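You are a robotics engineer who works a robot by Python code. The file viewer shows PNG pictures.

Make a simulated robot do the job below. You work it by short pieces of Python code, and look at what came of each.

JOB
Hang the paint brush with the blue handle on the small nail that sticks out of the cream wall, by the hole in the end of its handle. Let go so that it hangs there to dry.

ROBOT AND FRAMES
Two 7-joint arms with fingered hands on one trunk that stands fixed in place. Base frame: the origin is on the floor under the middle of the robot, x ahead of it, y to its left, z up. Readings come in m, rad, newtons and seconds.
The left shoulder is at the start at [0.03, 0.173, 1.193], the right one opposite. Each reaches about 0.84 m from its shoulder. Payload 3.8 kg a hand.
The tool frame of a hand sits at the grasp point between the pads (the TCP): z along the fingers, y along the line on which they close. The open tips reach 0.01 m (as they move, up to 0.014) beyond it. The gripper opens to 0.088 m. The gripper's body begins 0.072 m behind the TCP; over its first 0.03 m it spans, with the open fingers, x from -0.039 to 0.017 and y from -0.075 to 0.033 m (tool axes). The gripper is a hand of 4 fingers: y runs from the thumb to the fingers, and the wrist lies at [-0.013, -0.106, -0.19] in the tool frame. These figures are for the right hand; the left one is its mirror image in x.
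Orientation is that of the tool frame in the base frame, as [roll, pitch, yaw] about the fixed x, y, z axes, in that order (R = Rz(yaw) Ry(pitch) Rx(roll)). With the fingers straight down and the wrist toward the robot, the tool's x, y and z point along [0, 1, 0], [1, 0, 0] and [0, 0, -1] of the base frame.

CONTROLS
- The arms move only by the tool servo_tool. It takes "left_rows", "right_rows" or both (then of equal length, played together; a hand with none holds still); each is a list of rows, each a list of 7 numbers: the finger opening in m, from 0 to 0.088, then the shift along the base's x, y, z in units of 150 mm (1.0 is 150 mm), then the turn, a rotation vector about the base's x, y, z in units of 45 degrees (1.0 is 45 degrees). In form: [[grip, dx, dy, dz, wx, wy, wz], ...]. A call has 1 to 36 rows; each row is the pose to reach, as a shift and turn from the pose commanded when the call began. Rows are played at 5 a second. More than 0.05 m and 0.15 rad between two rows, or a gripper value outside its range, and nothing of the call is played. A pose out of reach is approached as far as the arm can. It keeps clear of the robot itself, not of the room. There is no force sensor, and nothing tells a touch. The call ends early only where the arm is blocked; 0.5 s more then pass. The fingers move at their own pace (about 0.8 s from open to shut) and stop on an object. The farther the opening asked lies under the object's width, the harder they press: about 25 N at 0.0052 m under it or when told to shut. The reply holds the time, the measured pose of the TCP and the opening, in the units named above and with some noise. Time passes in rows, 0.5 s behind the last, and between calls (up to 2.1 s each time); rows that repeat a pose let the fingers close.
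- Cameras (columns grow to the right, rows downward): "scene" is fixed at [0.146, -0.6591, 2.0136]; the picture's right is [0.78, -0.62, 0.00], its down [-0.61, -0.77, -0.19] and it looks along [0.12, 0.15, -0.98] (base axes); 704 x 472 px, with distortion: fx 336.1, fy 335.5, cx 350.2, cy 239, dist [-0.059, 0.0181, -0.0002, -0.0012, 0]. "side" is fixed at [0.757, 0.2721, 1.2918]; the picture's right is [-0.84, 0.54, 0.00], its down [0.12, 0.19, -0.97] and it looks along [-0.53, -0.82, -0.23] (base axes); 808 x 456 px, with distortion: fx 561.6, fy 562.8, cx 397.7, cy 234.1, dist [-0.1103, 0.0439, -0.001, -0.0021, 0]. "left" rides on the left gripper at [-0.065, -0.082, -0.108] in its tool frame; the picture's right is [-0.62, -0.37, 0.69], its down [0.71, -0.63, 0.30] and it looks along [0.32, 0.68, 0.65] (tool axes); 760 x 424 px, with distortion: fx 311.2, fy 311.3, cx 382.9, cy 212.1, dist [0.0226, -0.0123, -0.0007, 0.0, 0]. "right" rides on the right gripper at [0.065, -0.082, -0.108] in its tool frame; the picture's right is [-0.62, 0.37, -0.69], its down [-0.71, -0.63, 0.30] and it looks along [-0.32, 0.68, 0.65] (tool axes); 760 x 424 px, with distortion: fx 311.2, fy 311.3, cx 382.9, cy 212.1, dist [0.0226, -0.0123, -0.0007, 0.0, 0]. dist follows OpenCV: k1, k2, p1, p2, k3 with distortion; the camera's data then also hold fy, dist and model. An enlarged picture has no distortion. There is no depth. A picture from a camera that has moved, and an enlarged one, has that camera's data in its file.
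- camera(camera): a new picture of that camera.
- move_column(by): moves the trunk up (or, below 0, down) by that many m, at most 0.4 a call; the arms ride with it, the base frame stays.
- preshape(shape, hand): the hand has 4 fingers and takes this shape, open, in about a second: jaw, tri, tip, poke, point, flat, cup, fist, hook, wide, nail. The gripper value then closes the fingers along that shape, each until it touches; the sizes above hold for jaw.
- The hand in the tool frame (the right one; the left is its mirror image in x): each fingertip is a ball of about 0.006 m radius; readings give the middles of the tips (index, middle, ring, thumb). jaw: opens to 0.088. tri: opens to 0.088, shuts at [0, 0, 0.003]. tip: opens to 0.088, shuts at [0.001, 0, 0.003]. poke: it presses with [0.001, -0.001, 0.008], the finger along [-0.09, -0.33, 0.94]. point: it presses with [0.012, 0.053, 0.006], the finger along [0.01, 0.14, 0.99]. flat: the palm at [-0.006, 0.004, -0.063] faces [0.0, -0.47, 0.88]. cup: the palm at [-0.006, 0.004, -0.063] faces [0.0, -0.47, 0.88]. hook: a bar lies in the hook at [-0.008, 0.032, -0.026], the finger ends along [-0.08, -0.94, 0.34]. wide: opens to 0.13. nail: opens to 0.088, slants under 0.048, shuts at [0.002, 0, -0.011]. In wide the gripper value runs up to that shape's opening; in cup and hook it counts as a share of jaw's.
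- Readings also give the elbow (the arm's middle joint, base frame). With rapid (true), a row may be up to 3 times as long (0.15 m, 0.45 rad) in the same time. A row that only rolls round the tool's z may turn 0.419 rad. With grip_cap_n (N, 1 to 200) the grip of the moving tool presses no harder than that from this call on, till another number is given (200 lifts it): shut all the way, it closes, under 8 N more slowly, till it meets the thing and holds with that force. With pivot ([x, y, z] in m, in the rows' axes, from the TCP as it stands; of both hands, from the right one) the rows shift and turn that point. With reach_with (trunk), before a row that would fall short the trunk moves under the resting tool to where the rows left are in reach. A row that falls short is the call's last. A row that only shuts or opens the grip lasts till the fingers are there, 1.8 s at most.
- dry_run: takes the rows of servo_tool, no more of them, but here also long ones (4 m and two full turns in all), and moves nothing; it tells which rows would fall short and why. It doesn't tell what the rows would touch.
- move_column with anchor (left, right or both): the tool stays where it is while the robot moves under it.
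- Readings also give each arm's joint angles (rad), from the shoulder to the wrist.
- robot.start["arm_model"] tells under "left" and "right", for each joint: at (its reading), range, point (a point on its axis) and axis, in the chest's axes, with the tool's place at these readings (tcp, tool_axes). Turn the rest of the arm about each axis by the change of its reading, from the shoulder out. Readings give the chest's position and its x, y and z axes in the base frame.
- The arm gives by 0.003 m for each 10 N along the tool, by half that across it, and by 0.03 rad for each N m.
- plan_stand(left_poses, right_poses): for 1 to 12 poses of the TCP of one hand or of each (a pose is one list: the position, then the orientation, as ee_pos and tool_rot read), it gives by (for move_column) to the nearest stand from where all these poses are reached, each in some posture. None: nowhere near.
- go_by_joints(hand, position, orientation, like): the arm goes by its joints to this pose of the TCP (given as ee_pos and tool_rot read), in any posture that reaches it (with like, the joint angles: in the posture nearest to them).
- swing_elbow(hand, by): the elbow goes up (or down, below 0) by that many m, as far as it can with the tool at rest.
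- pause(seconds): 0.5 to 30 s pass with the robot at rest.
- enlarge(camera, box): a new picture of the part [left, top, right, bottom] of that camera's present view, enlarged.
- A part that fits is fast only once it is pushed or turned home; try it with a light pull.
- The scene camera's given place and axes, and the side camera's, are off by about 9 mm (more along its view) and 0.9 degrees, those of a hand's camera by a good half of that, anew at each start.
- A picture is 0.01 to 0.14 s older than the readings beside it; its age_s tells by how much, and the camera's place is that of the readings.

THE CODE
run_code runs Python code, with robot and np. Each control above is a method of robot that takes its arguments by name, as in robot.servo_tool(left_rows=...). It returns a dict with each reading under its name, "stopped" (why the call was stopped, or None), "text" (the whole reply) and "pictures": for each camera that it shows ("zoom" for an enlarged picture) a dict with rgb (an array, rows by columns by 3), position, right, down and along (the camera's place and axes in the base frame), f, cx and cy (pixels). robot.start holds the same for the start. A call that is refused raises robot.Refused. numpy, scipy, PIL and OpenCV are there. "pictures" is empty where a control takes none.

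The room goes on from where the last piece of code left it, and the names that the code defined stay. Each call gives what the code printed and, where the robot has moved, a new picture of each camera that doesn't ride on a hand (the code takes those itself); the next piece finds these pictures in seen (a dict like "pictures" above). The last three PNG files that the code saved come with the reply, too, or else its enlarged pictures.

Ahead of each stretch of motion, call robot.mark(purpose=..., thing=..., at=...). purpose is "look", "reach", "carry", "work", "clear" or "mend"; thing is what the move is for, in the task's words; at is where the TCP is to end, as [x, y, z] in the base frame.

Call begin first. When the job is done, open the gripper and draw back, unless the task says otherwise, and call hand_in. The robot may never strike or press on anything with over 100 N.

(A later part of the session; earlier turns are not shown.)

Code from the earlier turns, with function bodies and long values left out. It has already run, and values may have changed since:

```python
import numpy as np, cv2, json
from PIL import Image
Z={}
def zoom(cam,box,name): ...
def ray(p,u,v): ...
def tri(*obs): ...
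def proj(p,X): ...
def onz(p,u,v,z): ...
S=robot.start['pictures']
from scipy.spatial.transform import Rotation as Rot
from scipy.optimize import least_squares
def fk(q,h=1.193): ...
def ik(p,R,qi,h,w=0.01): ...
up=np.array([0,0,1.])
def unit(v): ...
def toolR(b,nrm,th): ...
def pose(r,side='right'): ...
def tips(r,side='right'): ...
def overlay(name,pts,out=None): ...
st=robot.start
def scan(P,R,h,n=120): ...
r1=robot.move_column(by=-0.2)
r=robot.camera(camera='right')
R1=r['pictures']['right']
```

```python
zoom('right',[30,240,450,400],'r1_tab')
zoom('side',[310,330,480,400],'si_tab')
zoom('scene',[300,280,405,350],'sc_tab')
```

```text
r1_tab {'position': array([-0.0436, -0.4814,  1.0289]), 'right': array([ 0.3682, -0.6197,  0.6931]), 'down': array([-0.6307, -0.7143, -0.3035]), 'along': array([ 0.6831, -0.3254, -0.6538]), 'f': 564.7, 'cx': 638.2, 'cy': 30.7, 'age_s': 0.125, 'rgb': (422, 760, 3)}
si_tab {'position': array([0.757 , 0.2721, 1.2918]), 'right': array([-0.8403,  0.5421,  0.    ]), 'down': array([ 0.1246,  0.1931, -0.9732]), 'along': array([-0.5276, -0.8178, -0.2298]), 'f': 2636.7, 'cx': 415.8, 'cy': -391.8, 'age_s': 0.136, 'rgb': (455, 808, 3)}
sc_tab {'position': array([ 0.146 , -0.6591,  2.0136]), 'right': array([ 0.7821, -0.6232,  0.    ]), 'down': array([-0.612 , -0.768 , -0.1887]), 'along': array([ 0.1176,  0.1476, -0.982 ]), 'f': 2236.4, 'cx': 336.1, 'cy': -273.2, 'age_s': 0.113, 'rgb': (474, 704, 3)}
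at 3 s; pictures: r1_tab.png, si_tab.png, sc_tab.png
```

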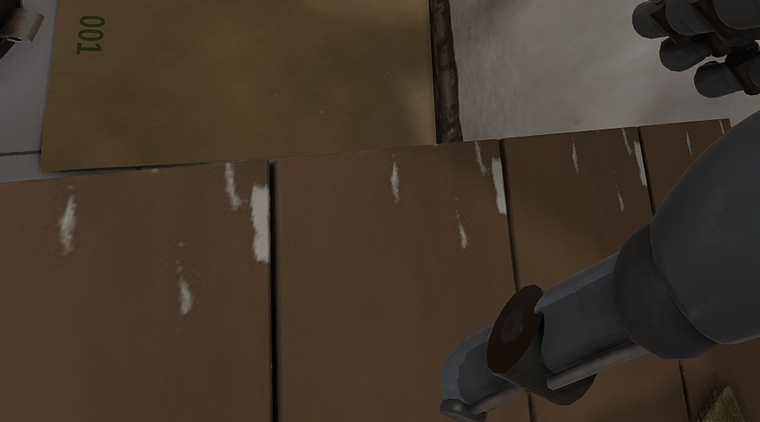

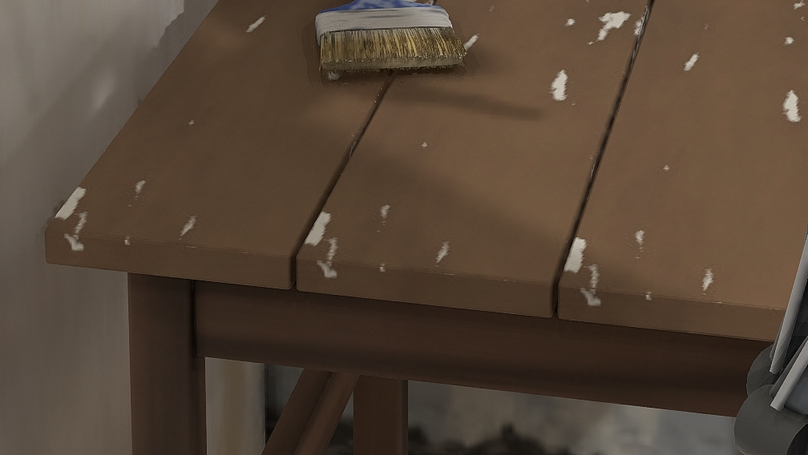

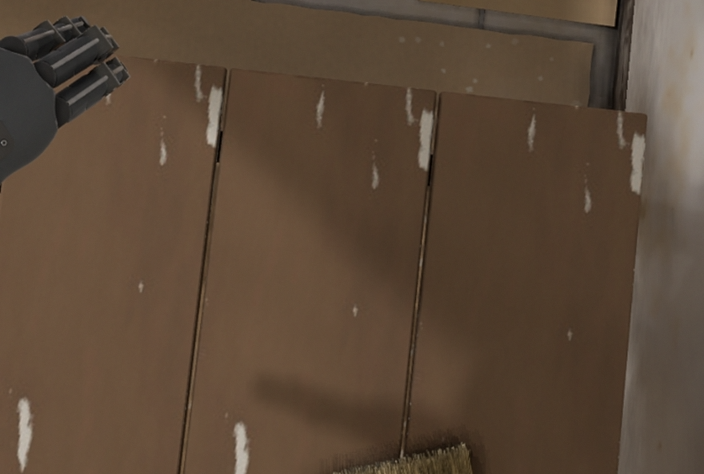

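```python
def camR(p): return np.c_[p['right'],p['down'],p['along']]
p_,R_=pose(st); MR=R_.T@camR(st['pictures']['right']); MT=np.array([0.065,-0.082,-0.108])
print(MR, R_.T@(st['pictures']['right']['position']-p_))
def toolpose(pic):
    R=Rot.from_matrix(camR(pic)@MR.T).as_matrix();return pic['position']-R@MT,R
CAM={'scene':0,'side':1,'right':2}
CX=np.zeros((3,6))
def cname(p):
    if np.allclose(p['position'],S['scene']['position']):return 'scene'
    if np.allclose(p['position'],S['side']['position']):return 'side'
    return 'right'
def corr(p,cx=None):
    c=(CX if cx is None else cx)[CAM[cname(p)]]
    R=Rot.from_matrix(camR(p)).as_matrix();q=dict(p)
    q['position']=p['position']+R@c[:3];R2=R@Rot.from_rotvec(c[3:]).as_matrix()
    q['right'],q['down'],q['along']=R2.T;return q
def pj(p,X):
    d=np.array(X)-p['position'];z=d@p['along']
    return np.array([p['cx']+p['f']*(d@p['right'])/z,p['cy']+p['f']*(d@p['down'])/z])
OBS=[]  # (pic,u,v,point(name or array),sigma_m)
def add(n,pt,u,v,s=0.0007): OBS.append((n,u,v,pt,s))
TT=np.array(st['right_fingertips'])
def ttips(pic,T=TT): p,R=toolpose(pic);return p+T@R.T
t0=ttips(Z['r0_tips']);t1=ttips(Z['r1_nail']);tl=tips(st,'left')
for i,(u,v) in enumerate([(246,182),(311,265),(396,329)]): add('r0_tips',t0[i],u,v,0.0006)
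add('r0_thumb',t0[3],270,310,0.001)
add('si_rt0',t0[0],402,317,0.001)
add('si_rt1',t1[0],274,382,0.001);add('si_rt1',t1[3],567,302,0.001)
add('si_h0',tl[2],364,379,0.001);add('si_h0',tl[3],611,315,0.001)
add('sc_lh0',tl[3],250,445,0.002);add('sc_lh0',tl[0],477,302,0.002)
add('sc_rt1',t1[2],498,222,0.002);add('sc_rt1',t1[0],428,142,0.002)
add('sc_nail','head',287,244,.0003);add('si_nail','head',471,214,.0003);add('r1_nail','head',450,120,.0005)
add('sc_nail','nbase',424,261,.0005);add('si_nail','nbase',301,248,.0005);add('r1_nail','nbase',383,176,.0005)
for k,(u,v) in dict(T4A=(68,222),T3A=(395,180),T3B=(463,236),T3C=(498,185),T2A=(574,157),T2B=(621,202),T2C=(640,163),T1A=(688,143)).items(): add('r1_tab',k,u,v,.0012)
for k,(u,v) in dict(T3B=(163,151),T3C=(214,115),T2A=(321,107),T2B=(375,176),T2C=(425,139),T1A=(532,131),T1B=(588,199),T1C=(637,163),Td3=(141,287),Td2=(355,311),Td1=(570,335),TE3=(24,432)).items(): add('sc_tab',k,u,v,.001)
for k,(u,v) in dict(T1C=(71,203),T1B=(140,187),T1A=(188,226),T2C=(318,229),T2B=(385,211),T2A=(443,251),T3C=(575,255),T3B=(640,237),T3A=(708,279),Td1=(191,122),Td2=(424,145),Td3=(666,168),TE3=(792,105)).items(): add('si_tab',k,u,v,.0008)
add('sc_rt1','T4A',113,202,.001)
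add('sc_brush','hole',384,373);add('si_brush','hole',354,143)
add('sc_brush','Tw',451,178,.001);add('si_brush','Tw',186,284,.001)
add('sc_brush','Tx',143,222,.002);add('si_brush','Tx',757,279,.002)
add('sc_brush','Ty',76,136,.001);add('si_brush','Ty',672,382,.05) if False else None
OBS=[o for o in OBS if not(isinstance(o[3],str) and o[3]=='Ty')]
def BA(verbose=True):
    global CX,PTS,ZT
    names=sorted({o[3] for o in OBS if isinstance(o[3],str)})
    X0=[tri(*[(corr(Z[o[0]]),o[1],o[2]) for o in OBS if isinstance(o[3],str) and o[3]==n])[0] for n in names]
    sig=np.array([[.006,.006,.009,.01,.01,.01]]*2+[[.005,.005,.007,.006,.006,.006]])
    def res(x,det=False):
        cx=x[:18].reshape(3,6);P=dict(zip(names,x[19:].reshape(-1,3)));out=[];cache={}
        for n,u,v,pt,s in OBS:
            if n not in cache: cache[n]=corr(Z[n],cx)
            p=cache[n];X=P[pt] if isinstance(pt,str) else pt
            out+=list((pj(p,X)-[u,v])/p['f']*((X-p['position'])@p['along'])/s)
        if det:return np.array(out).reshape(-1,2)
        out+=[(P[n][2]-x[18])/0.0003 for n in names if n[0]=='T']
        return np.r_[out,(cx/sig).ravel()]
    s=least_squares(res,np.r_[CX.ravel(),0.73,np.ravel(X0)],loss='soft_l1',f_scale=2,x_scale=0.001)
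    CX=s.x[:18].reshape(3,6);ZT=s.x[18];PTS=dict(zip(names,s.x[19:].reshape(-1,3)))
    sd=np.sqrt(np.diag(np.linalg.inv(s.jac.T@s.jac)))
    print(CX);print('table z',ZT,sd[18])
    for i,n in enumerate(names):
        if n[0]!='T':print(n,PTS[n],sd[19+3*i:22+3*i])
    for o,e in zip(OBS,res(s.x,True)):
        if np.abs(e).max()>1.8: print('resid',o[0],o[3],e*o[4])
BA()
def ctri(*obs): return tri(*[(corr(Z[n]),u,v) for n,u,v in obs])
for n,a,c in [('end',(394,416),(349,123)),('wb',(396,167),(285,266)),('rb',(288,191),(487,259)),('wf',(388,121),(294,297)),('rf',(278,146),(499,290))]:
    print(n,ctri(('sc_brush',*a),('si_brush',*c)))
```

```text
[[-0.6197 -0.7146 -0.3245]
 [ 0.3694 -0.6304  0.6828]
 [-0.6924  0.3032  0.6546]] [ 0.0617 -0.0824 -0.1079]
[[-0.0023 -0.0024  0.008  -0.0082  0.0081 -0.003 ]
 [-0.0013  0.0041  0.0009 -0.0054 -0.0038 -0.0016]
 [ 0.0062 -0.0026  0.0119  0.0032 -0.0027  0.0009]]
table z 0.7227620042581219 0.0011742523099839198
head [ 0.3409 -0.7656  1.0334] [0.0011 0.0011 0.0009]
hole [-0.004  -0.9801  0.7345] [0.0014 0.0021 0.0016]
nbase [ 0.3698 -0.7943  1.0235] [0.0011 0.0012 0.001 ]
end (array([-0.0154, -1.0033,  0.7327]), [0.0004, 0.0004])
wb (array([ 0.0783, -0.8906,  0.7354]), [0.0, 0.0])
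rb (array([ 0.0164, -0.8596,  0.735 ]), [0.0002, 0.0002])
wf (array([ 0.0909, -0.8654,  0.7359]), [0.001, 0.001])
rf (array([ 0.0281, -0.8346,  0.7351]), [0.0001, 0.0001])
at 3 s; pictures: none, as the robot has not moved
```

```python
CP=np.array([0.0384,-0.5465,0.9195]);CR=Rot.from_euler('xyz',[np.pi,0,np.pi/2]).as_matrix()  # commanded pose (estimate)
def mkrows(poses,grips):
    rows=[]
    if np.isscalar(grips):grips=[grips]*len(poses)
    for (p,R),g in zip(poses,grips):
        rows.append([float(g)]+list(map(float,(p-CP)/0.15))+list(map(float,Rot.from_matrix(R@CR.T).as_rotvec()/(np.pi/4))))
    return rows
F=np.array([0.0534,-0.8626,0.7355]);b=unit((F-PTS['hole'])*[1,1,0]);print(b,np.linalg.norm(F-PTS['hole']))
G=F+0.002*b;G[2]=ZT+0.012
qn=np.array(r1['right_joint angles'])
for th in [15,18,20,22,25]:
    Rg=toolR(b,up,th)
    d=robot.dry_run(right_rows=mkrows([(G+[0,0.01,0.06],Rg),(G,Rg),(G+[0,-0.004,-0.004],Rg)],0.088))
    print(th,ik(G,Rg,qn,0.993)[0],d['text'])
```

```text
[0.4388 0.8986 0.    ] 0.13071824418089362
15 [ 1.6296  1.0621 -0.1148  0.5818  0.8905  0.8425 -1.7595] every row is in reach
right fingertips at the last pose, as now bent (base frame): [[0.1, -0.881, 0.727], [0.094, -0.893, 0.73], [0.089, -0.905, 0.737], [0.009, -0.841, 0.73]]
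18 [ 1.623   1.0028 -0.0957  0.7157  0.9362  0.7461 -1.8721] every row is in reach
right fingertips at the last pose, as now bent (base frame): [[0.099, -0.881, 0.727], [0.094, -0.893, 0.731], [0.089, -0.905, 0.738], [0.009, -0.841, 0.73]]
20 [ 1.6221  0.9726 -0.0789  0.7864  0.9673  0.6879 -1.9448] every row is in reach
right fingertips at the last pose, as now bent (base frame): [[0.099, -0.881, 0.727], [0.094, -0.893, 0.731], [0.089, -0.904, 0.738], [0.009, -0.841, 0.73]]
22 [ 1.6241  0.947  -0.0584  0.8481  1.0004  0.6323 -2.0189] every row is in reach
right fingertips at the last pose, as now bent (base frame): [[0.099, -0.881, 0.727], [0.094, -0.893, 0.731], [0.089, -0.904, 0.739], [0.009, -0.841, 0.73]]
25 [ 1.6329  0.9154 -0.0195  0.9289  1.0561  0.5524 -2.1371] every row is in reach
right fingertips at the last pose, as now bent (base frame): [[0.099, -0.881, 0.727], [0.094, -0.893, 0.732], [0.089, -0.904, 0.74], [0.009, -0.841, 0.73]]
at 3 s; pictures: scene, side
```

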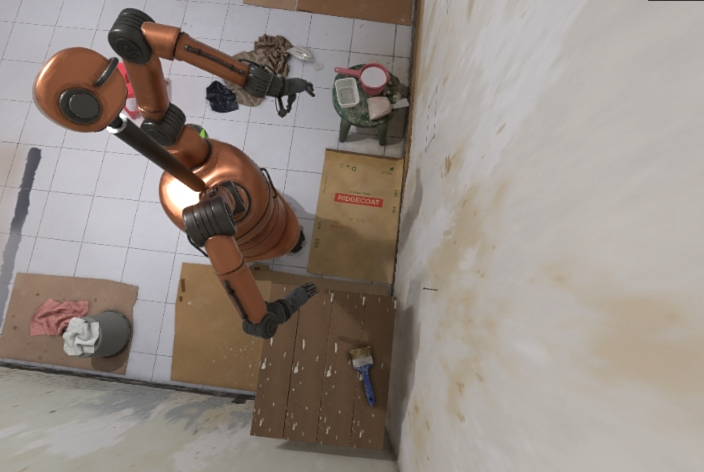

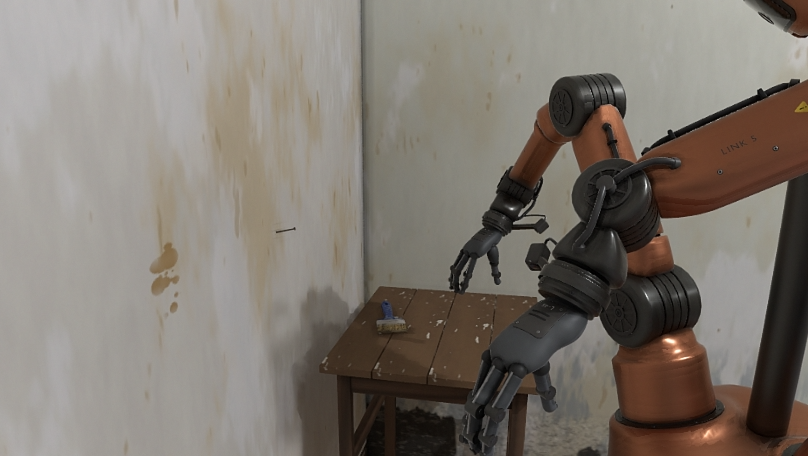

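```python
from scipy.spatial.transform import Slerp
head=PTS['head'];nb=PTS['nbase'];na=unit(head-nb);bh=unit(-up-(-up@na)*na);print(na,np.degrees(np.arcsin(na[2])),np.linalg.norm(head-nb))
for th in [10,12,15]:
    Rg=toolR(b,up,th);Rh=toolR(bh,na,th)
    Ph=head+0.132*bh
    d=robot.dry_run(right_rows=mkrows([(G+[0,0.01,0.06],Rg),(G,Rg),(G+[0,0.02,0.08],Rg),(Ph+0.06*na,Rh),(Ph-0.02*na,Rh),(head-0.02*na-0.132*up,toolR(-up,unit(na*[1,1,0]),th))],0.088))
    print(th,d['text'])
print(robot.dry_run(right_rows=[[0.088,0,0,0,0,0,0]]))
```

```text
[-0.6901  0.6842  0.2361] 13.656421129158787 0.04196200582796323
10 right hand would fall short: row 2, 4, 5, 6 (row 2: the arm is stretched; short by 0.008 m and 0.0 rad; another posture of the arm reaches the last pose; with reach_with the robot looks for a place from which the rows are in reach)
right fingertips at the last pose, as now bent (base frame): [[0.391, -0.745, 0.892], [0.39, -0.743, 0.906], [0.386, -0.739, 0.919], [0.32, -0.814, 0.897]]
12 right hand would fall short: row 4, 5, 6 (row 4: joint 5, 6, 7 at its end (1 is at the shoulder); short by 0.08 m and 0.506 rad; another posture of the arm reaches the last pose; with reach_with the robot looks for a place from which the rows are in reach)
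right fingertips at the last pose, as now bent (base frame): [[0.391, -0.745, 0.892], [0.39, -0.743, 0.906], [0.386, -0.739, 0.919], [0.32, -0.814, 0.897]]
15 right hand would fall short: row 4, 5, 6 (row 4: joint 5, 6, 7 at its end (1 is at the shoulder); short by 0.083 m and 0.524 rad; another posture of the arm reaches the last pose; with reach_with the robot looks for a place from which the rows are in reach)
right fingertips at the last pose, as now bent (base frame): [[0.391, -0.745, 0.892], [0.39, -0.742, 0.906], [0.385, -0.738, 0.919], [0.32, -0.814, 0.897]]
{'stopped': None, 'text': 'every row is in reach\nright fingertips at the last pose, as now bent (base frame): [[0.087, -0.54, 0.917], [0.088, -0.554, 0.916], [0.088, -0.568, 0.919], [-0.012, -0.545, 0.918]]', 'every row is in reach': '', 'right fingertips at the last pose, as now bent (base frame)': [[0.087, -0.54, 0.917], [0.088, -0.554, 0.916], [0.088, -0.568, 0.919], [-0.012, -0.545, 0.918]], 'pictures': {}}
at 3 s; pictures: scene, side
```

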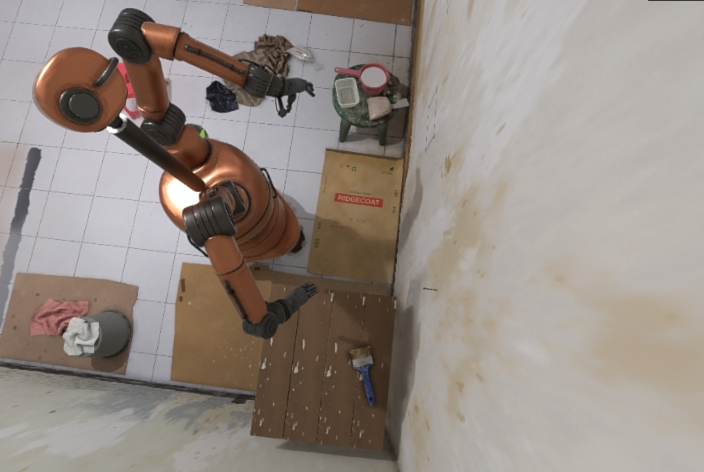

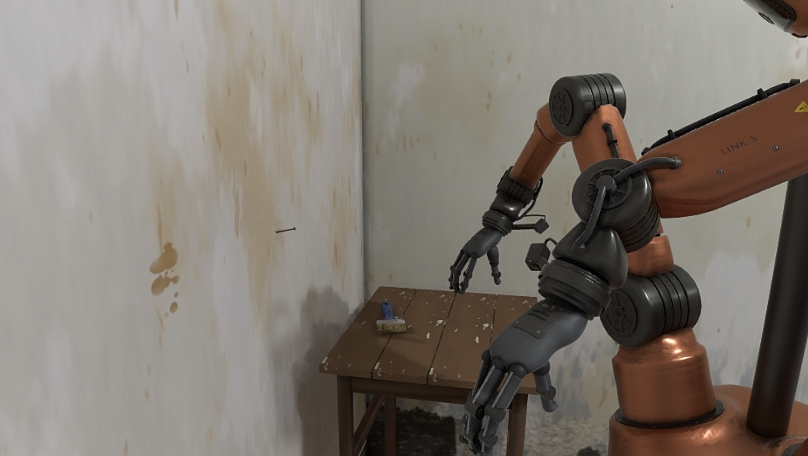

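```python
CP=np.array([0.0377,-0.5448,0.9191])
TH=15;Rg=toolR(b,up,TH);Rh=toolR(bh,na,TH)
wn=unit(np.cross(up,PTS['T1A']-PTS['T4A']));wn=unit((PTS['T4A']-PTS['T1A'])*[1,1,0]);print('wall normal',wn,unit(na*[1,1,0]))
side_=np.cross(up,b)
BR=np.array([G+b*s+side_*t for s,t in [(-0.158,0),(-0.132,0),(0,.035),(0,-.035),(.05,.037),(.05,-.037)]])-[0,0,0.005]
BRt=(BR-G)@Rg
HD=np.array([[0.005,0.05,0.008],[-0.023,0.05,0.008],[0,-0.05,0.008],[0.085,-0.09,-0.11],[-0.03,0.062,-0.04],[0.02,0.062,-0.04]])
ql=ik(G+[0,0.02,0.07],Rg,qn,0.993)[0]
Pp=head+0.132*bh+0.06*na
qh=ik(Pp,Rh,np.array([1.61,0.72,0.31,1.42,-1.52,-1.24,-0.95]),0.993)[0];print(ql,qh)
for t in np.linspace(0,1,11):
    q=ql+(qh-ql)*t;p,R,J=fk(q,0.993)
    Bp=p+BRt@R.T;Hp=p+HD@R.T
    print(round(t,1),p.round(3),'brush wall',((Bp-nb)@wn).min().round(3),'z',(Bp[:,2].min()-ZT).round(3),'hand wall',((Hp-nb)@wn).min().round(3),'z',(Hp[:,2].min()-ZT).round(3),'hole',Bp[1].round(3))
```

```text
wall normal [-0.71    0.7042  0.    ] [-0.7101  0.7041  0.    ]
[ 1.6165  0.8012 -0.1196  0.8901  0.9161  0.823  -1.821 ] [ 1.7018  0.6008  0.2984  1.6321 -1.5068 -1.3206 -1.0381]
0.0 [ 0.054 -0.841  0.805] brush wall 0.141 z 0.077 hand wall 0.127 z 0.073 hole [-0.004 -0.959  0.8  ]
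0.1 [ 0.011 -0.846  0.787] brush wall 0.177 z 0.046 hand wall 0.148 z 0.046 hole [-0.054 -0.96   0.801]
0.2 [-0.022 -0.856  0.785] brush wall 0.194 z 0.032 hand wall 0.162 z 0.039 hole [-0.084 -0.966  0.822]
0.3 [-0.039 -0.87   0.796] brush wall 0.188 z 0.032 hand wall 0.164 z 0.048 hole [-0.088 -0.977  0.856]
0.4 [-0.034 -0.887  0.815] brush wall 0.164 z 0.044 hand wall 0.152 z 0.067 hole [-0.065 -0.987  0.896]
0.5 [-0.006 -0.9    0.837] brush wall 0.127 z 0.062 hand wall 0.13 z 0.091 hole [-0.017 -0.989  0.934]
0.6 [ 0.042 -0.902  0.859] brush wall 0.089 z 0.081 hand wall 0.103 z 0.107 hole [ 0.049 -0.976  0.968]
0.7 [ 0.104 -0.885  0.878] brush wall 0.059 z 0.1 hand wall 0.075 z 0.107 hole [ 0.125 -0.943  0.995]
0.8 [ 0.172 -0.847  0.894] brush wall 0.046 z 0.116 hand wall 0.065 z 0.108 hole [ 0.199 -0.889  1.016]
0.9 [ 0.233 -0.784  0.907] brush wall 0.056 z 0.131 hand wall 0.079 z 0.108 hole [ 0.261 -0.815  1.032]
1.0 [ 0.277 -0.703  0.919] brush wall 0.088 z 0.147 hand wall 0.122 z 0.109 hole [ 0.303 -0.728  1.046]
at 3 s; pictures: none, as the robot has not moved
```

```python
def ease(n): t=np.arange(1,n+1)/n;return 0.5*(t*t*(3-2*t))+0.5*t
def line(p1,R1,n,via=None):
    rv=Rot.from_matrix(R1@CR.T).as_rotvec();out=[]
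    for s in ease(n):
        p=CP+(p1-CP)*s if via is None else (1-s)**2*CP+2*s*(1-s)*via+s*s*p1
        out.append((p,Rot.from_rotvec(rv*s).as_matrix()@CR))
    return out
def play(poses,grips,**k):
    global CP,CR,last
    last=robot.servo_tool(right_rows=mkrows(poses,grips),**k)
    CP,CR=poses[-1][0].copy(),poses[-1][1].copy()
    p,R=pose(last)
    print('stopped',last['stopped'],'t',last['time_s'],'pos',p,'err',p-CP,'rot err',Rot.from_matrix(R@CR.T).as_rotvec(),'grip',last['right_grip_width'],'q',last['right_joint angles'])
    return last
def snap(name):
    r=robot.camera(camera='right');Z[name]=r['pictures']['right'];Image.fromarray(Z[name]['rgb']).save(name+'.png');return Z[name]
Pre=G+0.04*up+0.004*b
robot.mark(purpose='reach',thing='paint brush with the blue handle',at=[float(x) for x in Pre])
r2=play(line(Pre,Rg,12,via=np.array([0.052,-0.82,0.87])),0.088)
snap('r2')
zoom('side',[350,265,450,345],'si2')
zoom('scene',[320,320,410,410],'sc2')
```

```text
stopped None t 5.9 pos [ 0.0551 -0.8561  0.7741] err [-0.0009  0.0011 -0.0007] rot err [0.     0.0028 0.0008] grip 0.0877 q [1.618, 0.939, -0.126, 0.709, 0.894, 0.846, -1.77]
si2 {'position': array([0.757 , 0.2721, 1.2918]), 'right': array([-0.8403,  0.5421,  0.    ]), 'down': array([ 0.1246,  0.1931, -0.9732]), 'along': array([-0.5276, -0.8178, -0.2298]), 'f': 3175.6, 'cx': 390.3, 'cy': -174.4, 'age_s': 0.121, 'rgb': (455, 808, 3)}
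sc2 {'position': array([ 0.146 , -0.6591,  2.0136]), 'right': array([ 0.7821, -0.6232,  0.    ]), 'down': array([-0.612 , -0.768 , -0.1887]), 'along': array([ 0.1176,  0.1476, -0.982 ]), 'f': 1715.5, 'cx': 274.2, 'cy': -415.9, 'age_s': 0.131, 'rgb': (474, 704, 3)}
at 6 s; pictures: scene, side, r2.png, si2.png, sc2.png
```

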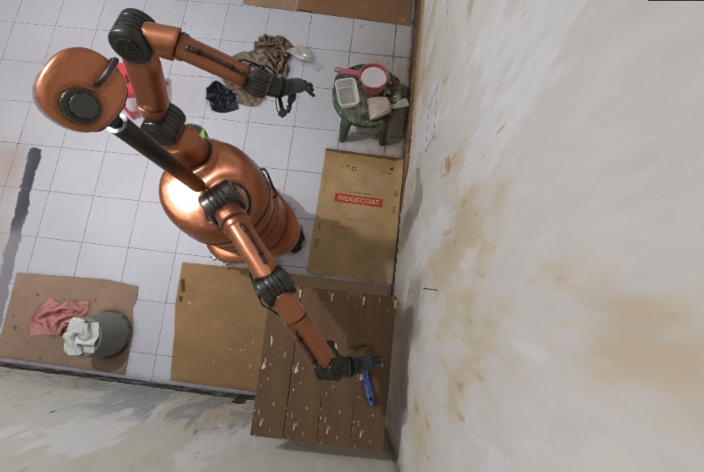

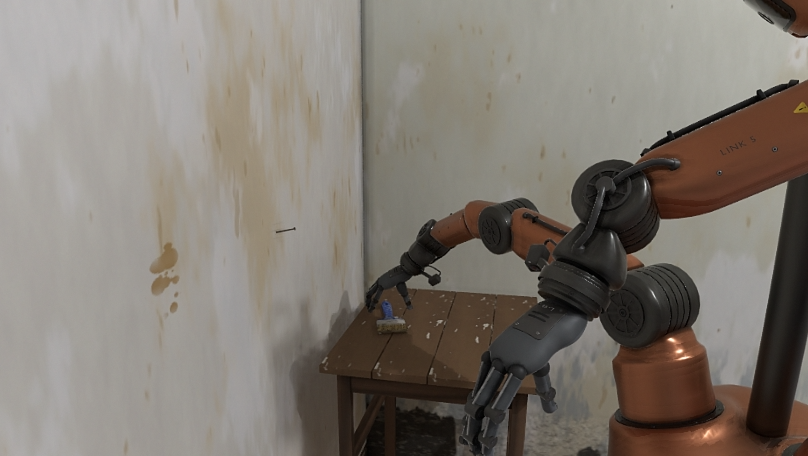

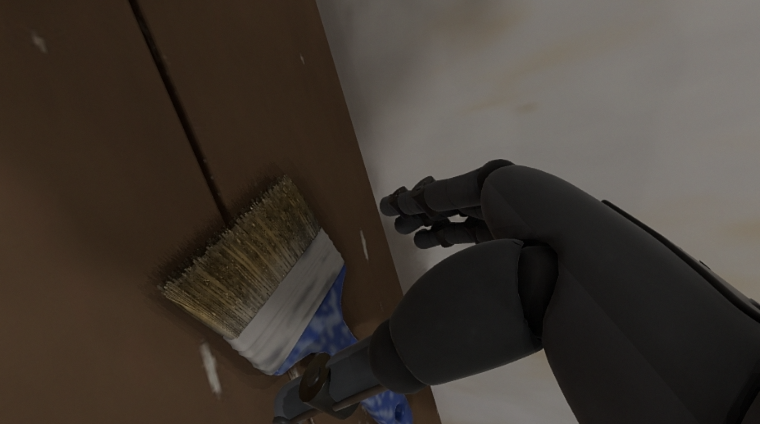

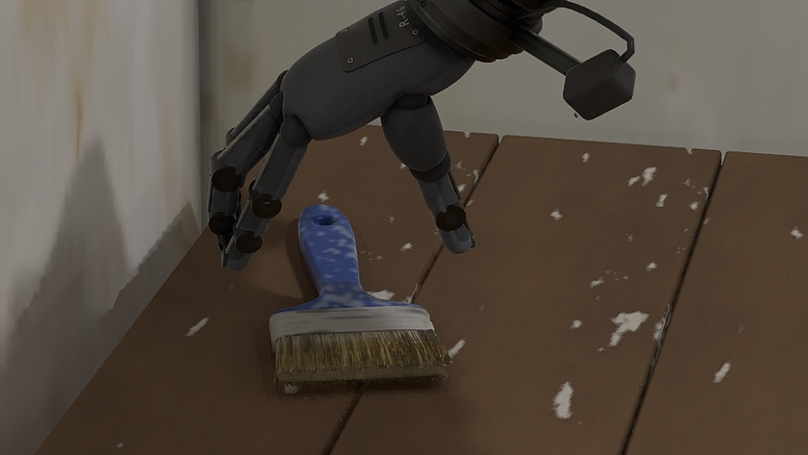

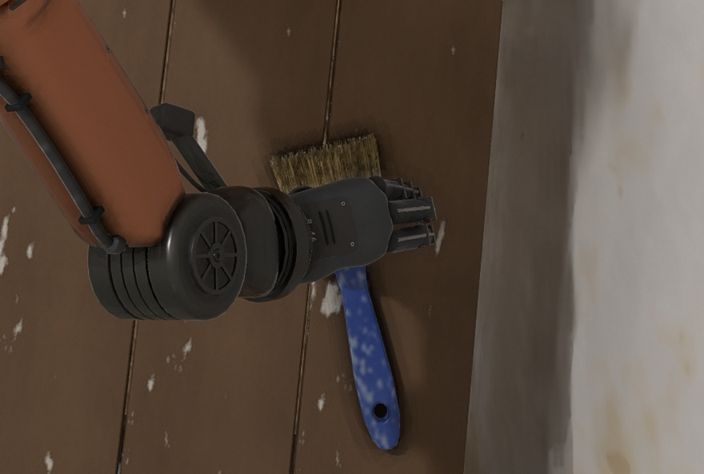

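```python
print(toolpose(Z['r2'])[0],CP,pose(r2)[0],fk(np.array(r2['right_joint angles']),r2['chest position'][2])[0],r2['chest position'])
print(robot.dry_run(right_rows=[[0.088,0,0,0,0,0,0]])['text'], CP+TT@CR.T)
zoom('right',[140,160,430,424],'r2_b')
zoom('right',[10,10,330,110],'r2_d')
zoom('side',[360,290,425,340],'si2_b')
```

```text
[ 0.0558 -0.8567  0.7756] [ 0.056  -0.8572  0.7748] [ 0.0551 -0.8561  0.7741] [ 0.0555 -0.8557  0.7741] [-0.0005, -0.0002, 0.9938]
every row is in reach
right fingertips at the last pose, as now bent (base frame): [[0.102, -0.875, 0.772], [0.097, -0.887, 0.774], [0.091, -0.899, 0.781], [0.011, -0.835, 0.774]] [[ 0.102  -0.8755  0.7717]
 [ 0.0967 -0.8876  0.7741]
 [ 0.0913 -0.8996  0.7806]
 [ 0.0115 -0.8358  0.7735]]
r2_b {'position': array([ 0.022 , -0.7392,  0.8632]), 'right': array([ 0.1523, -0.5383,  0.8289]), 'down': array([-0.9033, -0.4161, -0.1042]), 'along': array([ 0.4009, -0.7329, -0.5497]), 'f': 499.8, 'cx': 535.4, 'cy': 83.3, 'age_s': 0.11, 'rgb': (422, 760, 3)}
r2_d {'position': array([ 0.022 , -0.7392,  0.8632]), 'right': array([ 0.1523, -0.5383,  0.8289]), 'down': array([-0.9033, -0.4161, -0.1042]), 'along': array([ 0.4009, -0.7329, -0.5497]), 'f': 738.5, 'cx': 884.4, 'cy': 511.0, 'age_s': 0.11, 'rgb': (422, 760, 3)}
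si2_b {'position': array([0.757 , 0.2721, 1.2918]), 'right': array([-0.8403,  0.5421,  0.    ]), 'down': array([ 0.1246,  0.1931, -0.9732]), 'along': array([-0.5276, -0.8178, -0.2298]), 'f': 5082.1, 'cx': 450.8, 'cy': -505.5, 'age_s': 0.121, 'rgb': (455, 808, 3)}
at 6 s; pictures: scene, side, r2_b.png, r2_d.png, si2_b.png
```

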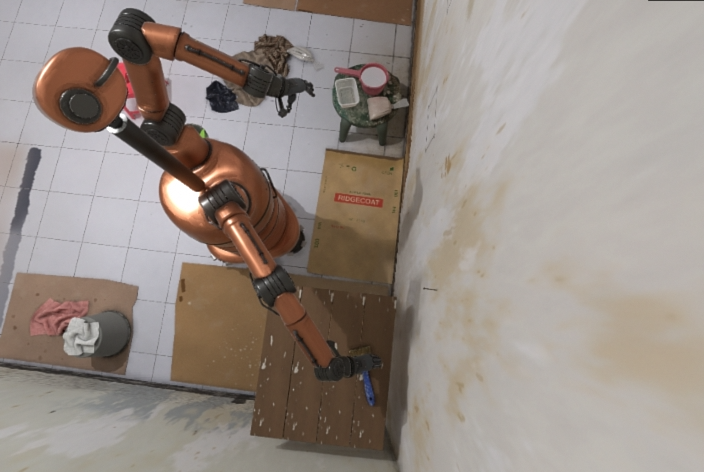

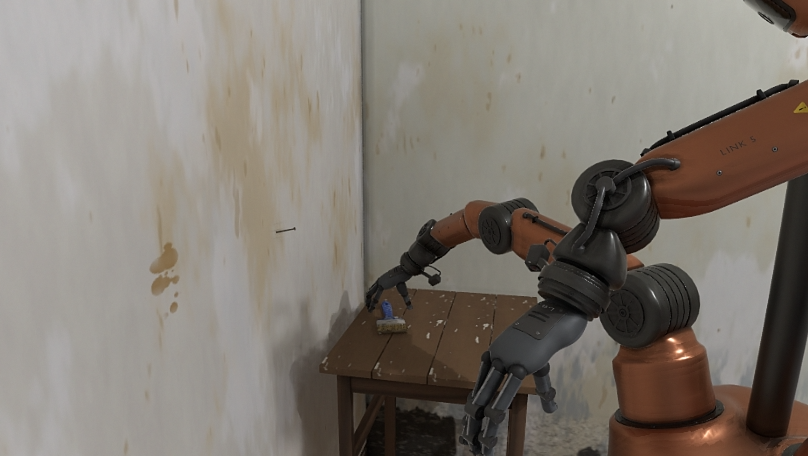

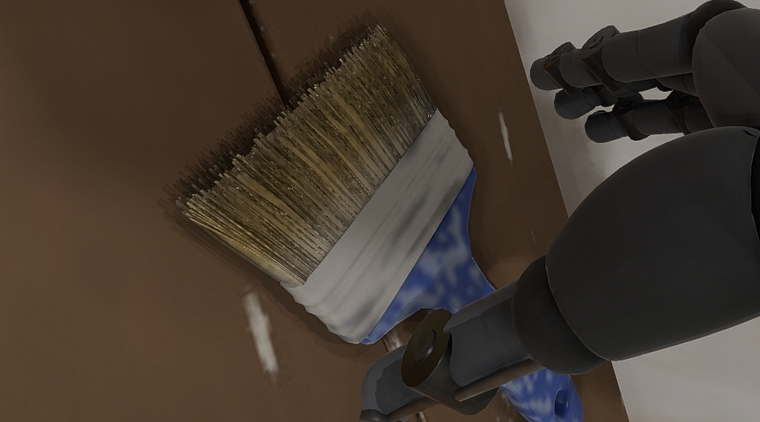

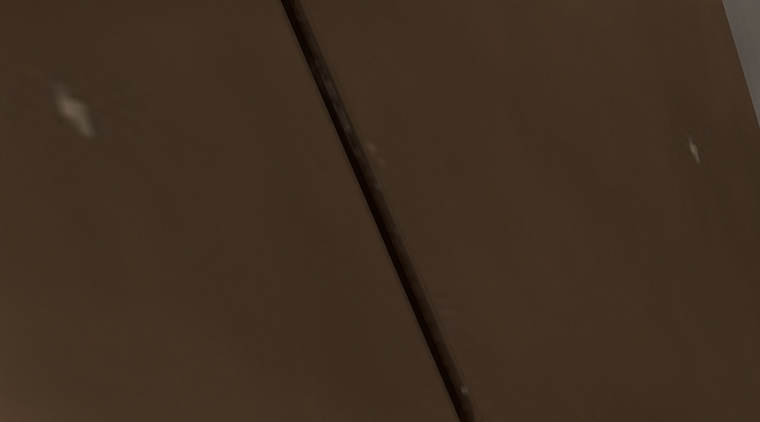

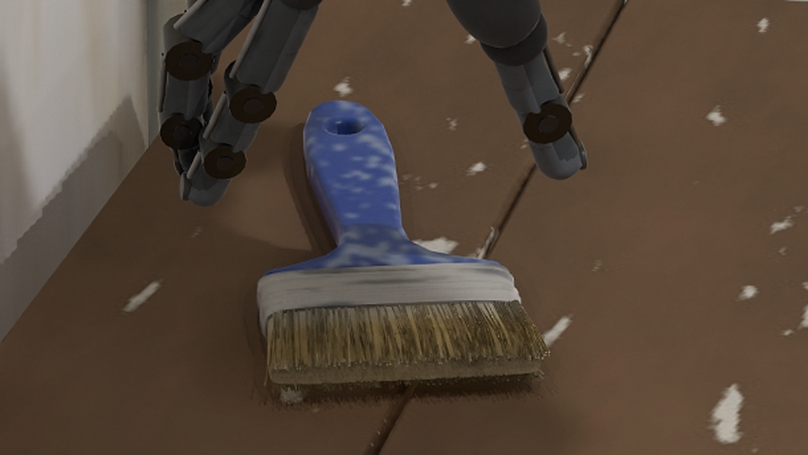

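```python
def fixpic(n,p):
    R=toolpose(Z[n])[1];Z[n]=dict(Z[n]);Z[n]['position']=p+R@MT
P0=np.array([0.0378,-0.545,1.1192]);P1=np.array([0.0381,-0.5453,0.9197]);P2=np.array([0.0556,-0.8564,0.7746])
old0,old1=t0.copy(),t1.copy()
for n in ['r0_tips','r0_thumb']:fixpic(n,P0)
for n in ['r1_nail','r1_tab']:fixpic(n,P1)
for n in ['r2','r2_b','r2_d']:fixpic(n,P2)
t0[:]=ttips(Z['r0_tips']);t1[:]=ttips(Z['r1_nail']);t2=ttips(Z['r2_b'])   # views in OBS follow
add('si2_b',t2[0],205,184,.0007);add('si2_b',t2[3],559,157,.0007)
add('r2_d','Td2',72,110,.0007);add('r2_d','Td1',694,150,.0007)
add('r2_b','Tw',505,137,.001);add('r2_b','Ty',261,333,.001);add('sc_brush','Ty',263,158,.001);add('si2_b','Ty',557,332,.001);add('si2_b','Tw',142,296,.001)
add('r2_b','hole',562,403,.0007);add('si2_b','hole',343,127,.0005)
# screws on the back of the hand tie the scene camera to the tool
BA()
for n,a,c,d in [('wb',(396,167),(262,279),(473,166)),('rb',(288,191),(506,267),(358,343)),('wf',(388,121),(270,314),(438,109)),('rf',(278,146),(518,301),(301,287))]:
    print(n,ctri(('sc_brush',*a),('si2_b',*c),('r2_b',*d)))
print(ctri(('sc_rt1',237,266),('sc2',343,203),('si2',351,60))[0] if False else '')
for nm,(u,v) in dict(a=(237,266),b=(298,345)).items():pass
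print('screws',[ (ctri(('sc2',*a),('si2',*c))[0]-P2)@toolpose(Z['r2'])[1] for a,c in [((343,203),(351,60))]])
```

```text
[[-0.0046 -0.003   0.0093 -0.0086  0.0088  0.0004]
 [-0.0032  0.0037  0.0018 -0.0066 -0.0004 -0.0014]
 [ 0.0062 -0.0031  0.0113  0.0013 -0.0024  0.0033]]
table z 0.7219931227454672 0.000553132012502675
head [ 0.339  -0.7645  1.0323] [0.0008 0.0009 0.0006]
hole [-0.0068 -0.9782  0.7329] [0.0007 0.0012 0.0008]
nbase [ 0.3678 -0.7932  1.0224] [0.0008 0.001  0.0007]
wb (array([ 0.0753, -0.8892,  0.7325]), [0.0005, 0.0, 0.0006])
rb (array([ 0.0134, -0.8573,  0.7331]), [0.0004, 0.0004, 0.0007])
wf (array([ 0.0885, -0.8641,  0.7337]), [0.001, 0.0007, 0.0005])
rf (array([ 0.0258, -0.8325,  0.7346]), [0.0003, 0.0003, 0.0004])

screws [array([ 0.0008,  0.0011, -0.0966])]
at 6 s; pictures: none, as the robot has not moved
```

```python
F=np.array([0.0508,-0.8608,0.7345]);b=unit((F-PTS['hole'])*[1,1,0]);Rg=toolR(b,up,TH)
G=F+0.003*b;G[2]=0.7335
Gc=G+np.array([0.0004,-0.0007,0.0])
robot.mark(purpose='reach',thing='paint brush with the blue handle',at=[float(x) for x in G])
r3=play(line(Gc,Rg,5),np.linspace(0.087,0.082,5))
print(r3['right_fingertips'],tips(r3))
snap('r3')
zoom('side',[360,290,425,340],'si3')
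zoom('right',[220,130,480,424],'r3_b')
```

```text
stopped None t 7.5 pos [ 0.0536 -0.8589  0.7341] err [ 0.0011 -0.0001  0.0006] rot err [0.     0.0028 0.0025] grip 0.0808 q [1.632, 1.049, -0.11, 0.616, 0.897, 0.829, -1.782]
[[0.0054, 0.0464, 0.0026], [-0.0087, 0.0467, 0.0028], [-0.0229, 0.0464, -0.0007], [0.0, -0.048, 0.0017]] [[ 0.0973 -0.8751  0.7301]
 [ 0.0916 -0.8876  0.7335]
 [ 0.0857 -0.8989  0.7406]
 [ 0.0103 -0.8383  0.7326]]
si3 {'position': array([0.757 , 0.2721, 1.2918]), 'right': array([-0.8403,  0.5421,  0.    ]), 'down': array([ 0.1246,  0.1931, -0.9732]), 'along': array([-0.5276, -0.8178, -0.2298]), 'f': 5082.1, 'cx': 450.8, 'cy': -505.5, 'age_s': 0.134, 'rgb': (455, 808, 3)}
r3_b {'position': array([ 0.0195, -0.7419,  0.8205]), 'right': array([ 0.1512, -0.5384,  0.829 ]), 'down': array([-0.9032, -0.4159, -0.1055]), 'along': array([ 0.4016, -0.7329, -0.5492]), 'f': 448.7, 'cx': 426.9, 'cy': 118.0, 'age_s': 0.124, 'rgb': (422, 760, 3)}
at 7 s; pictures: scene, side, r3.png, si3.png, r3_b.png
```

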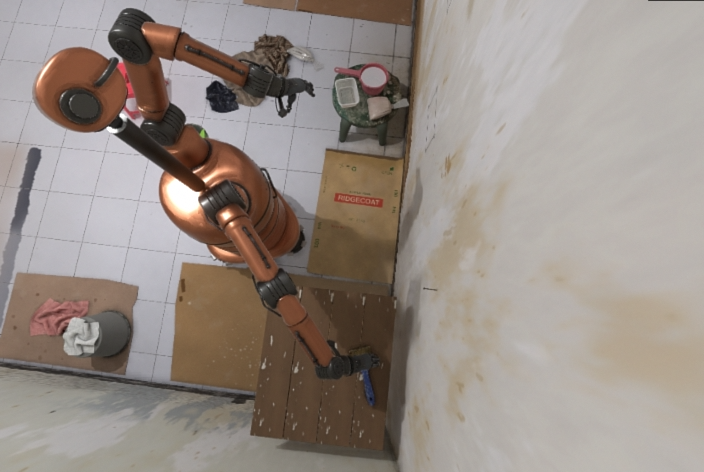

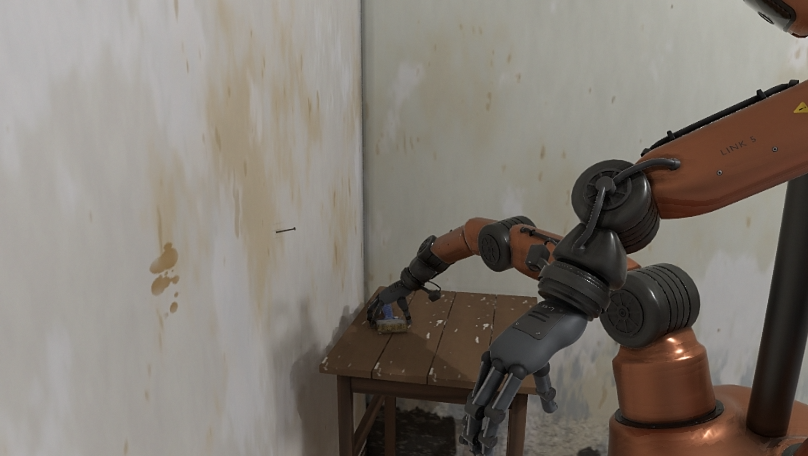

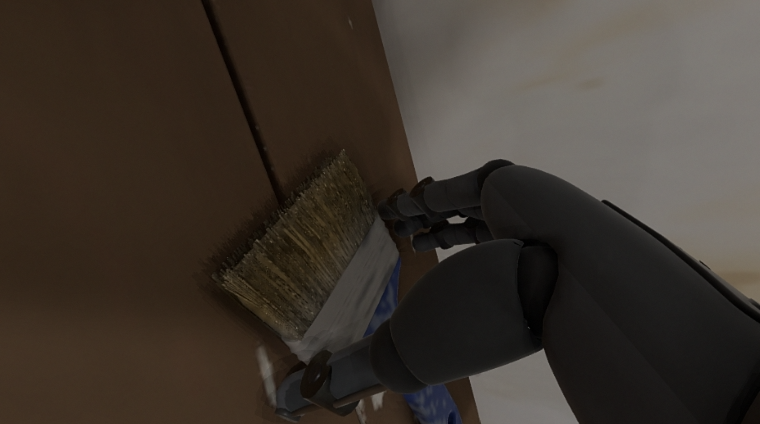

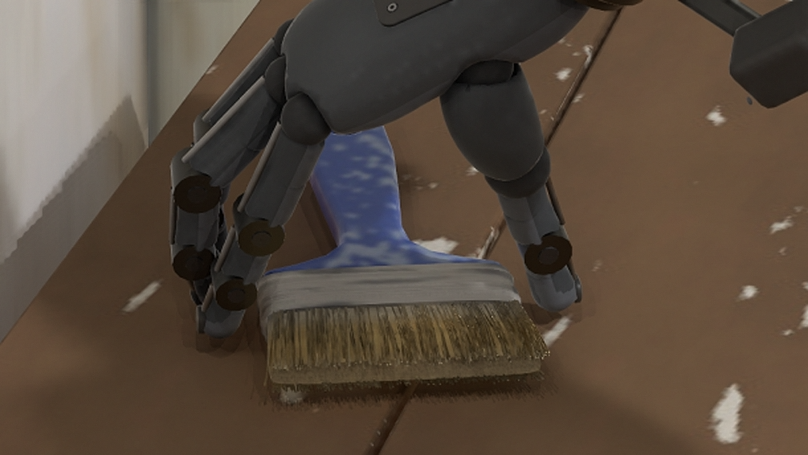

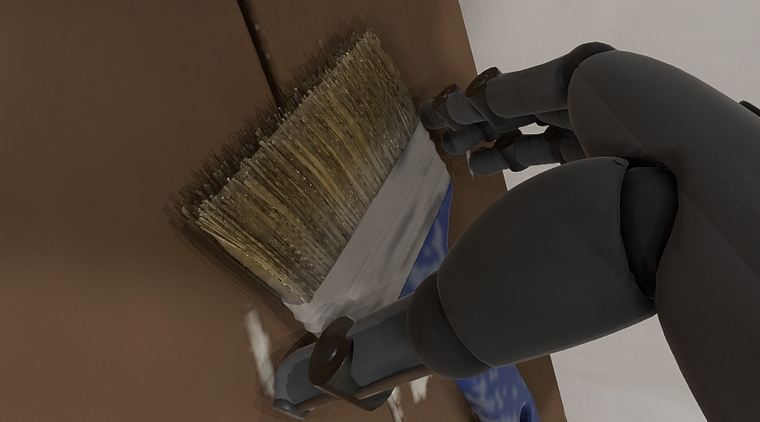

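```python
Gc2=CP+np.array([0,0,-0.0015])
robot.mark(purpose='reach',thing='paint brush with the blue handle',at=[float(x) for x in Gc2])
r4=play([(Gc2,Rg)]*4,[0.076,0.068,0.058,0.058])
print(r4['right_fingertips'],tips(r4))
snap('r4')
zoom('side',[360,290,425,340],'si4')
zoom('scene',[325,335,405,415],'sc4')
```

```text
stopped None t 8.9 pos [ 0.0533 -0.8583  0.7331] err [0.0008 0.0005 0.0011] rot err [-0.0008  0.001   0.0031] grip 0.0734 q [1.632, 1.049, -0.108, 0.62, 0.901, 0.826, -1.789]
[[0.0054, 0.042, 0.0041], [-0.009, 0.0432, 0.0031], [-0.0237, 0.0389, 0.0006], [-0.0001, -0.038, 0.0036]] [[ 0.0929 -0.8729  0.7277]
 [ 0.088  -0.8857  0.7324]
 [ 0.0782 -0.896   0.7387]
 [ 0.0187 -0.8426  0.7297]]
si4 {'position': array([0.757 , 0.2721, 1.2918]), 'right': array([-0.8403,  0.5421,  0.    ]), 'down': array([ 0.1246,  0.1931, -0.9732]), 'along': array([-0.5276, -0.8178, -0.2298]), 'f': 5082.1, 'cx': 450.8, 'cy': -505.5, 'age_s': 0.115, 'rgb': (455, 808, 3)}
sc4 {'position': array([ 0.146 , -0.6591,  2.0136]), 'right': array([ 0.7821, -0.6232,  0.    ]), 'down': array([-0.612 , -0.768 , -0.1887]), 'along': array([ 0.1176,  0.1476, -0.982 ]), 'f': 1923.5, 'cx': 265.0, 'cy': -553.5, 'age_s': 0.125, 'rgb': (474, 704, 3)}
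at 9 s; pictures: scene, side, r4.png, si4.png, sc4.png
```

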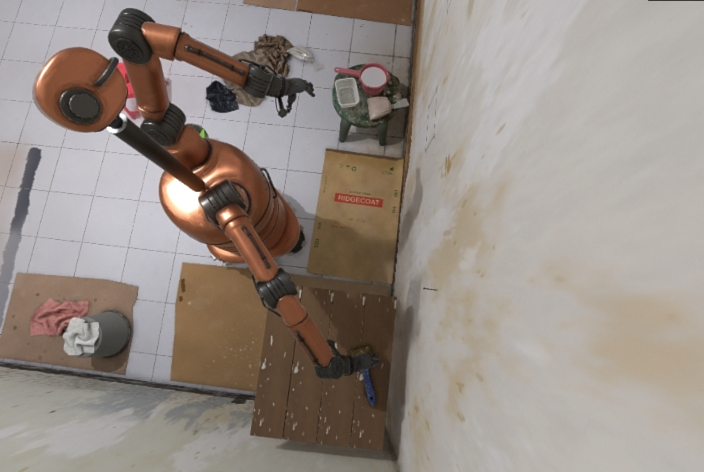

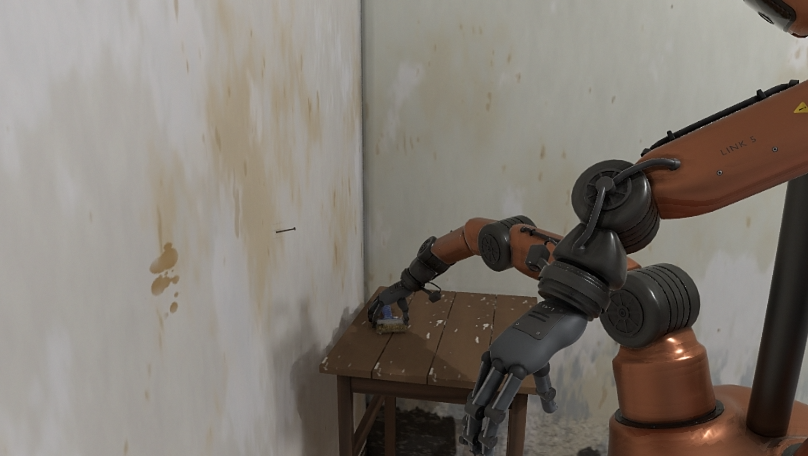

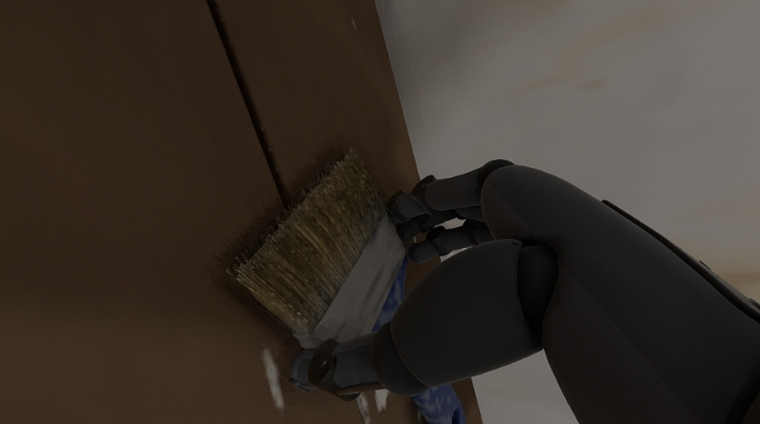

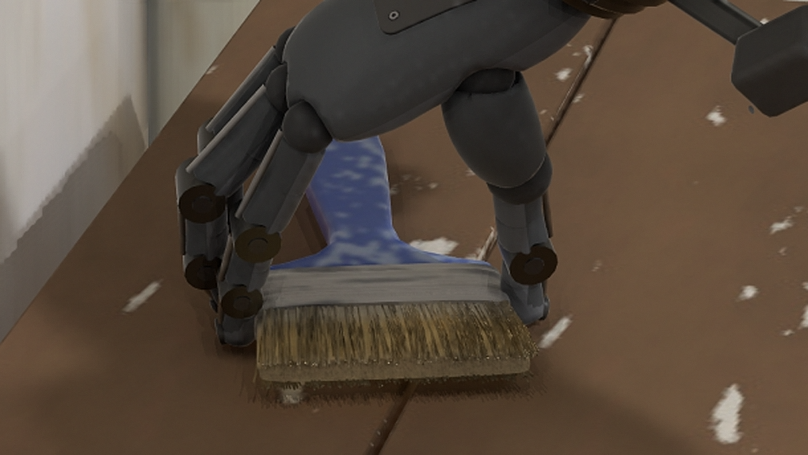

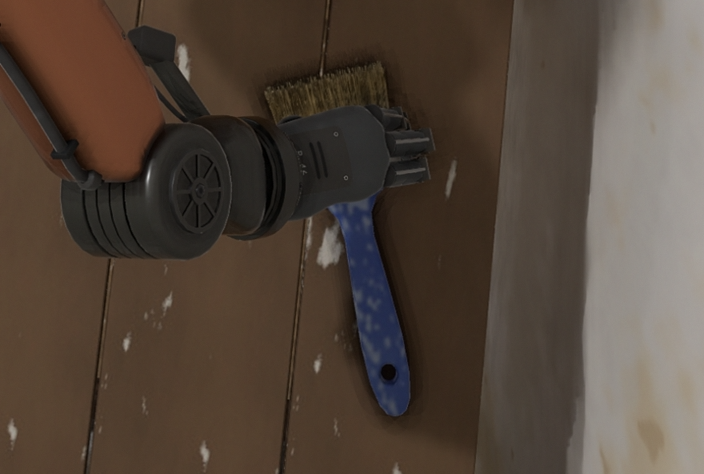

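```python
GR=0.058
Pl=CP+np.array([0.0,0.035,0.11])
robot.mark(purpose='carry',thing='paint brush with the blue handle',at=[float(x) for x in Pl])
ps=[]
for s in [0.05,0.16,0.33,0.55,0.76,0.92,1.0]:
    ps.append((CP+np.array([0,0.035*s*s,0.11*s]),Rg))
r5=play(ps,GR)
print(r5['right_fingertips'])
snap('r5')
zoom('side',[350,235,440,315],'si5')
zoom('scene',[315,335,405,425],'sc5')
```

```text
stopped None t 10.8 pos [ 0.0533 -0.8237  0.8421] err [0.0008 0.0001 0.0001] rot err [0.     0.0028 0.0025] grip 0.0734 q [1.632, 0.667, -0.091, 1.035, 0.892, 0.813, -1.836]
[[0.0042, 0.0422, 0.0039], [-0.009, 0.0432, 0.0031], [-0.023, 0.0372, 0.0], [-0.0001, -0.038, 0.0036]]
si5 {'position': array([0.757 , 0.2721, 1.2918]), 'right': array([-0.8403,  0.5421,  0.    ]), 'down': array([ 0.1246,  0.1931, -0.9732]), 'along': array([-0.5276, -0.8178, -0.2298]), 'f': 3189.5, 'cx': 419.1, 'cy': -5.1, 'age_s': 0.128, 'rgb': (455, 808, 3)}
sc5 {'position': array([ 0.146 , -0.6591,  2.0136]), 'right': array([ 0.7821, -0.6232,  0.    ]), 'down': array([-0.612 , -0.768 , -0.1887]), 'along': array([ 0.1176,  0.1476, -0.982 ]), 'f': 1706.2, 'cx': 300.5, 'cy': -491.0, 'age_s': 0.138, 'rgb': (474, 704, 3)}
at 11 s; pictures: scene, side, r5.png, si5.png, sc5.png
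```

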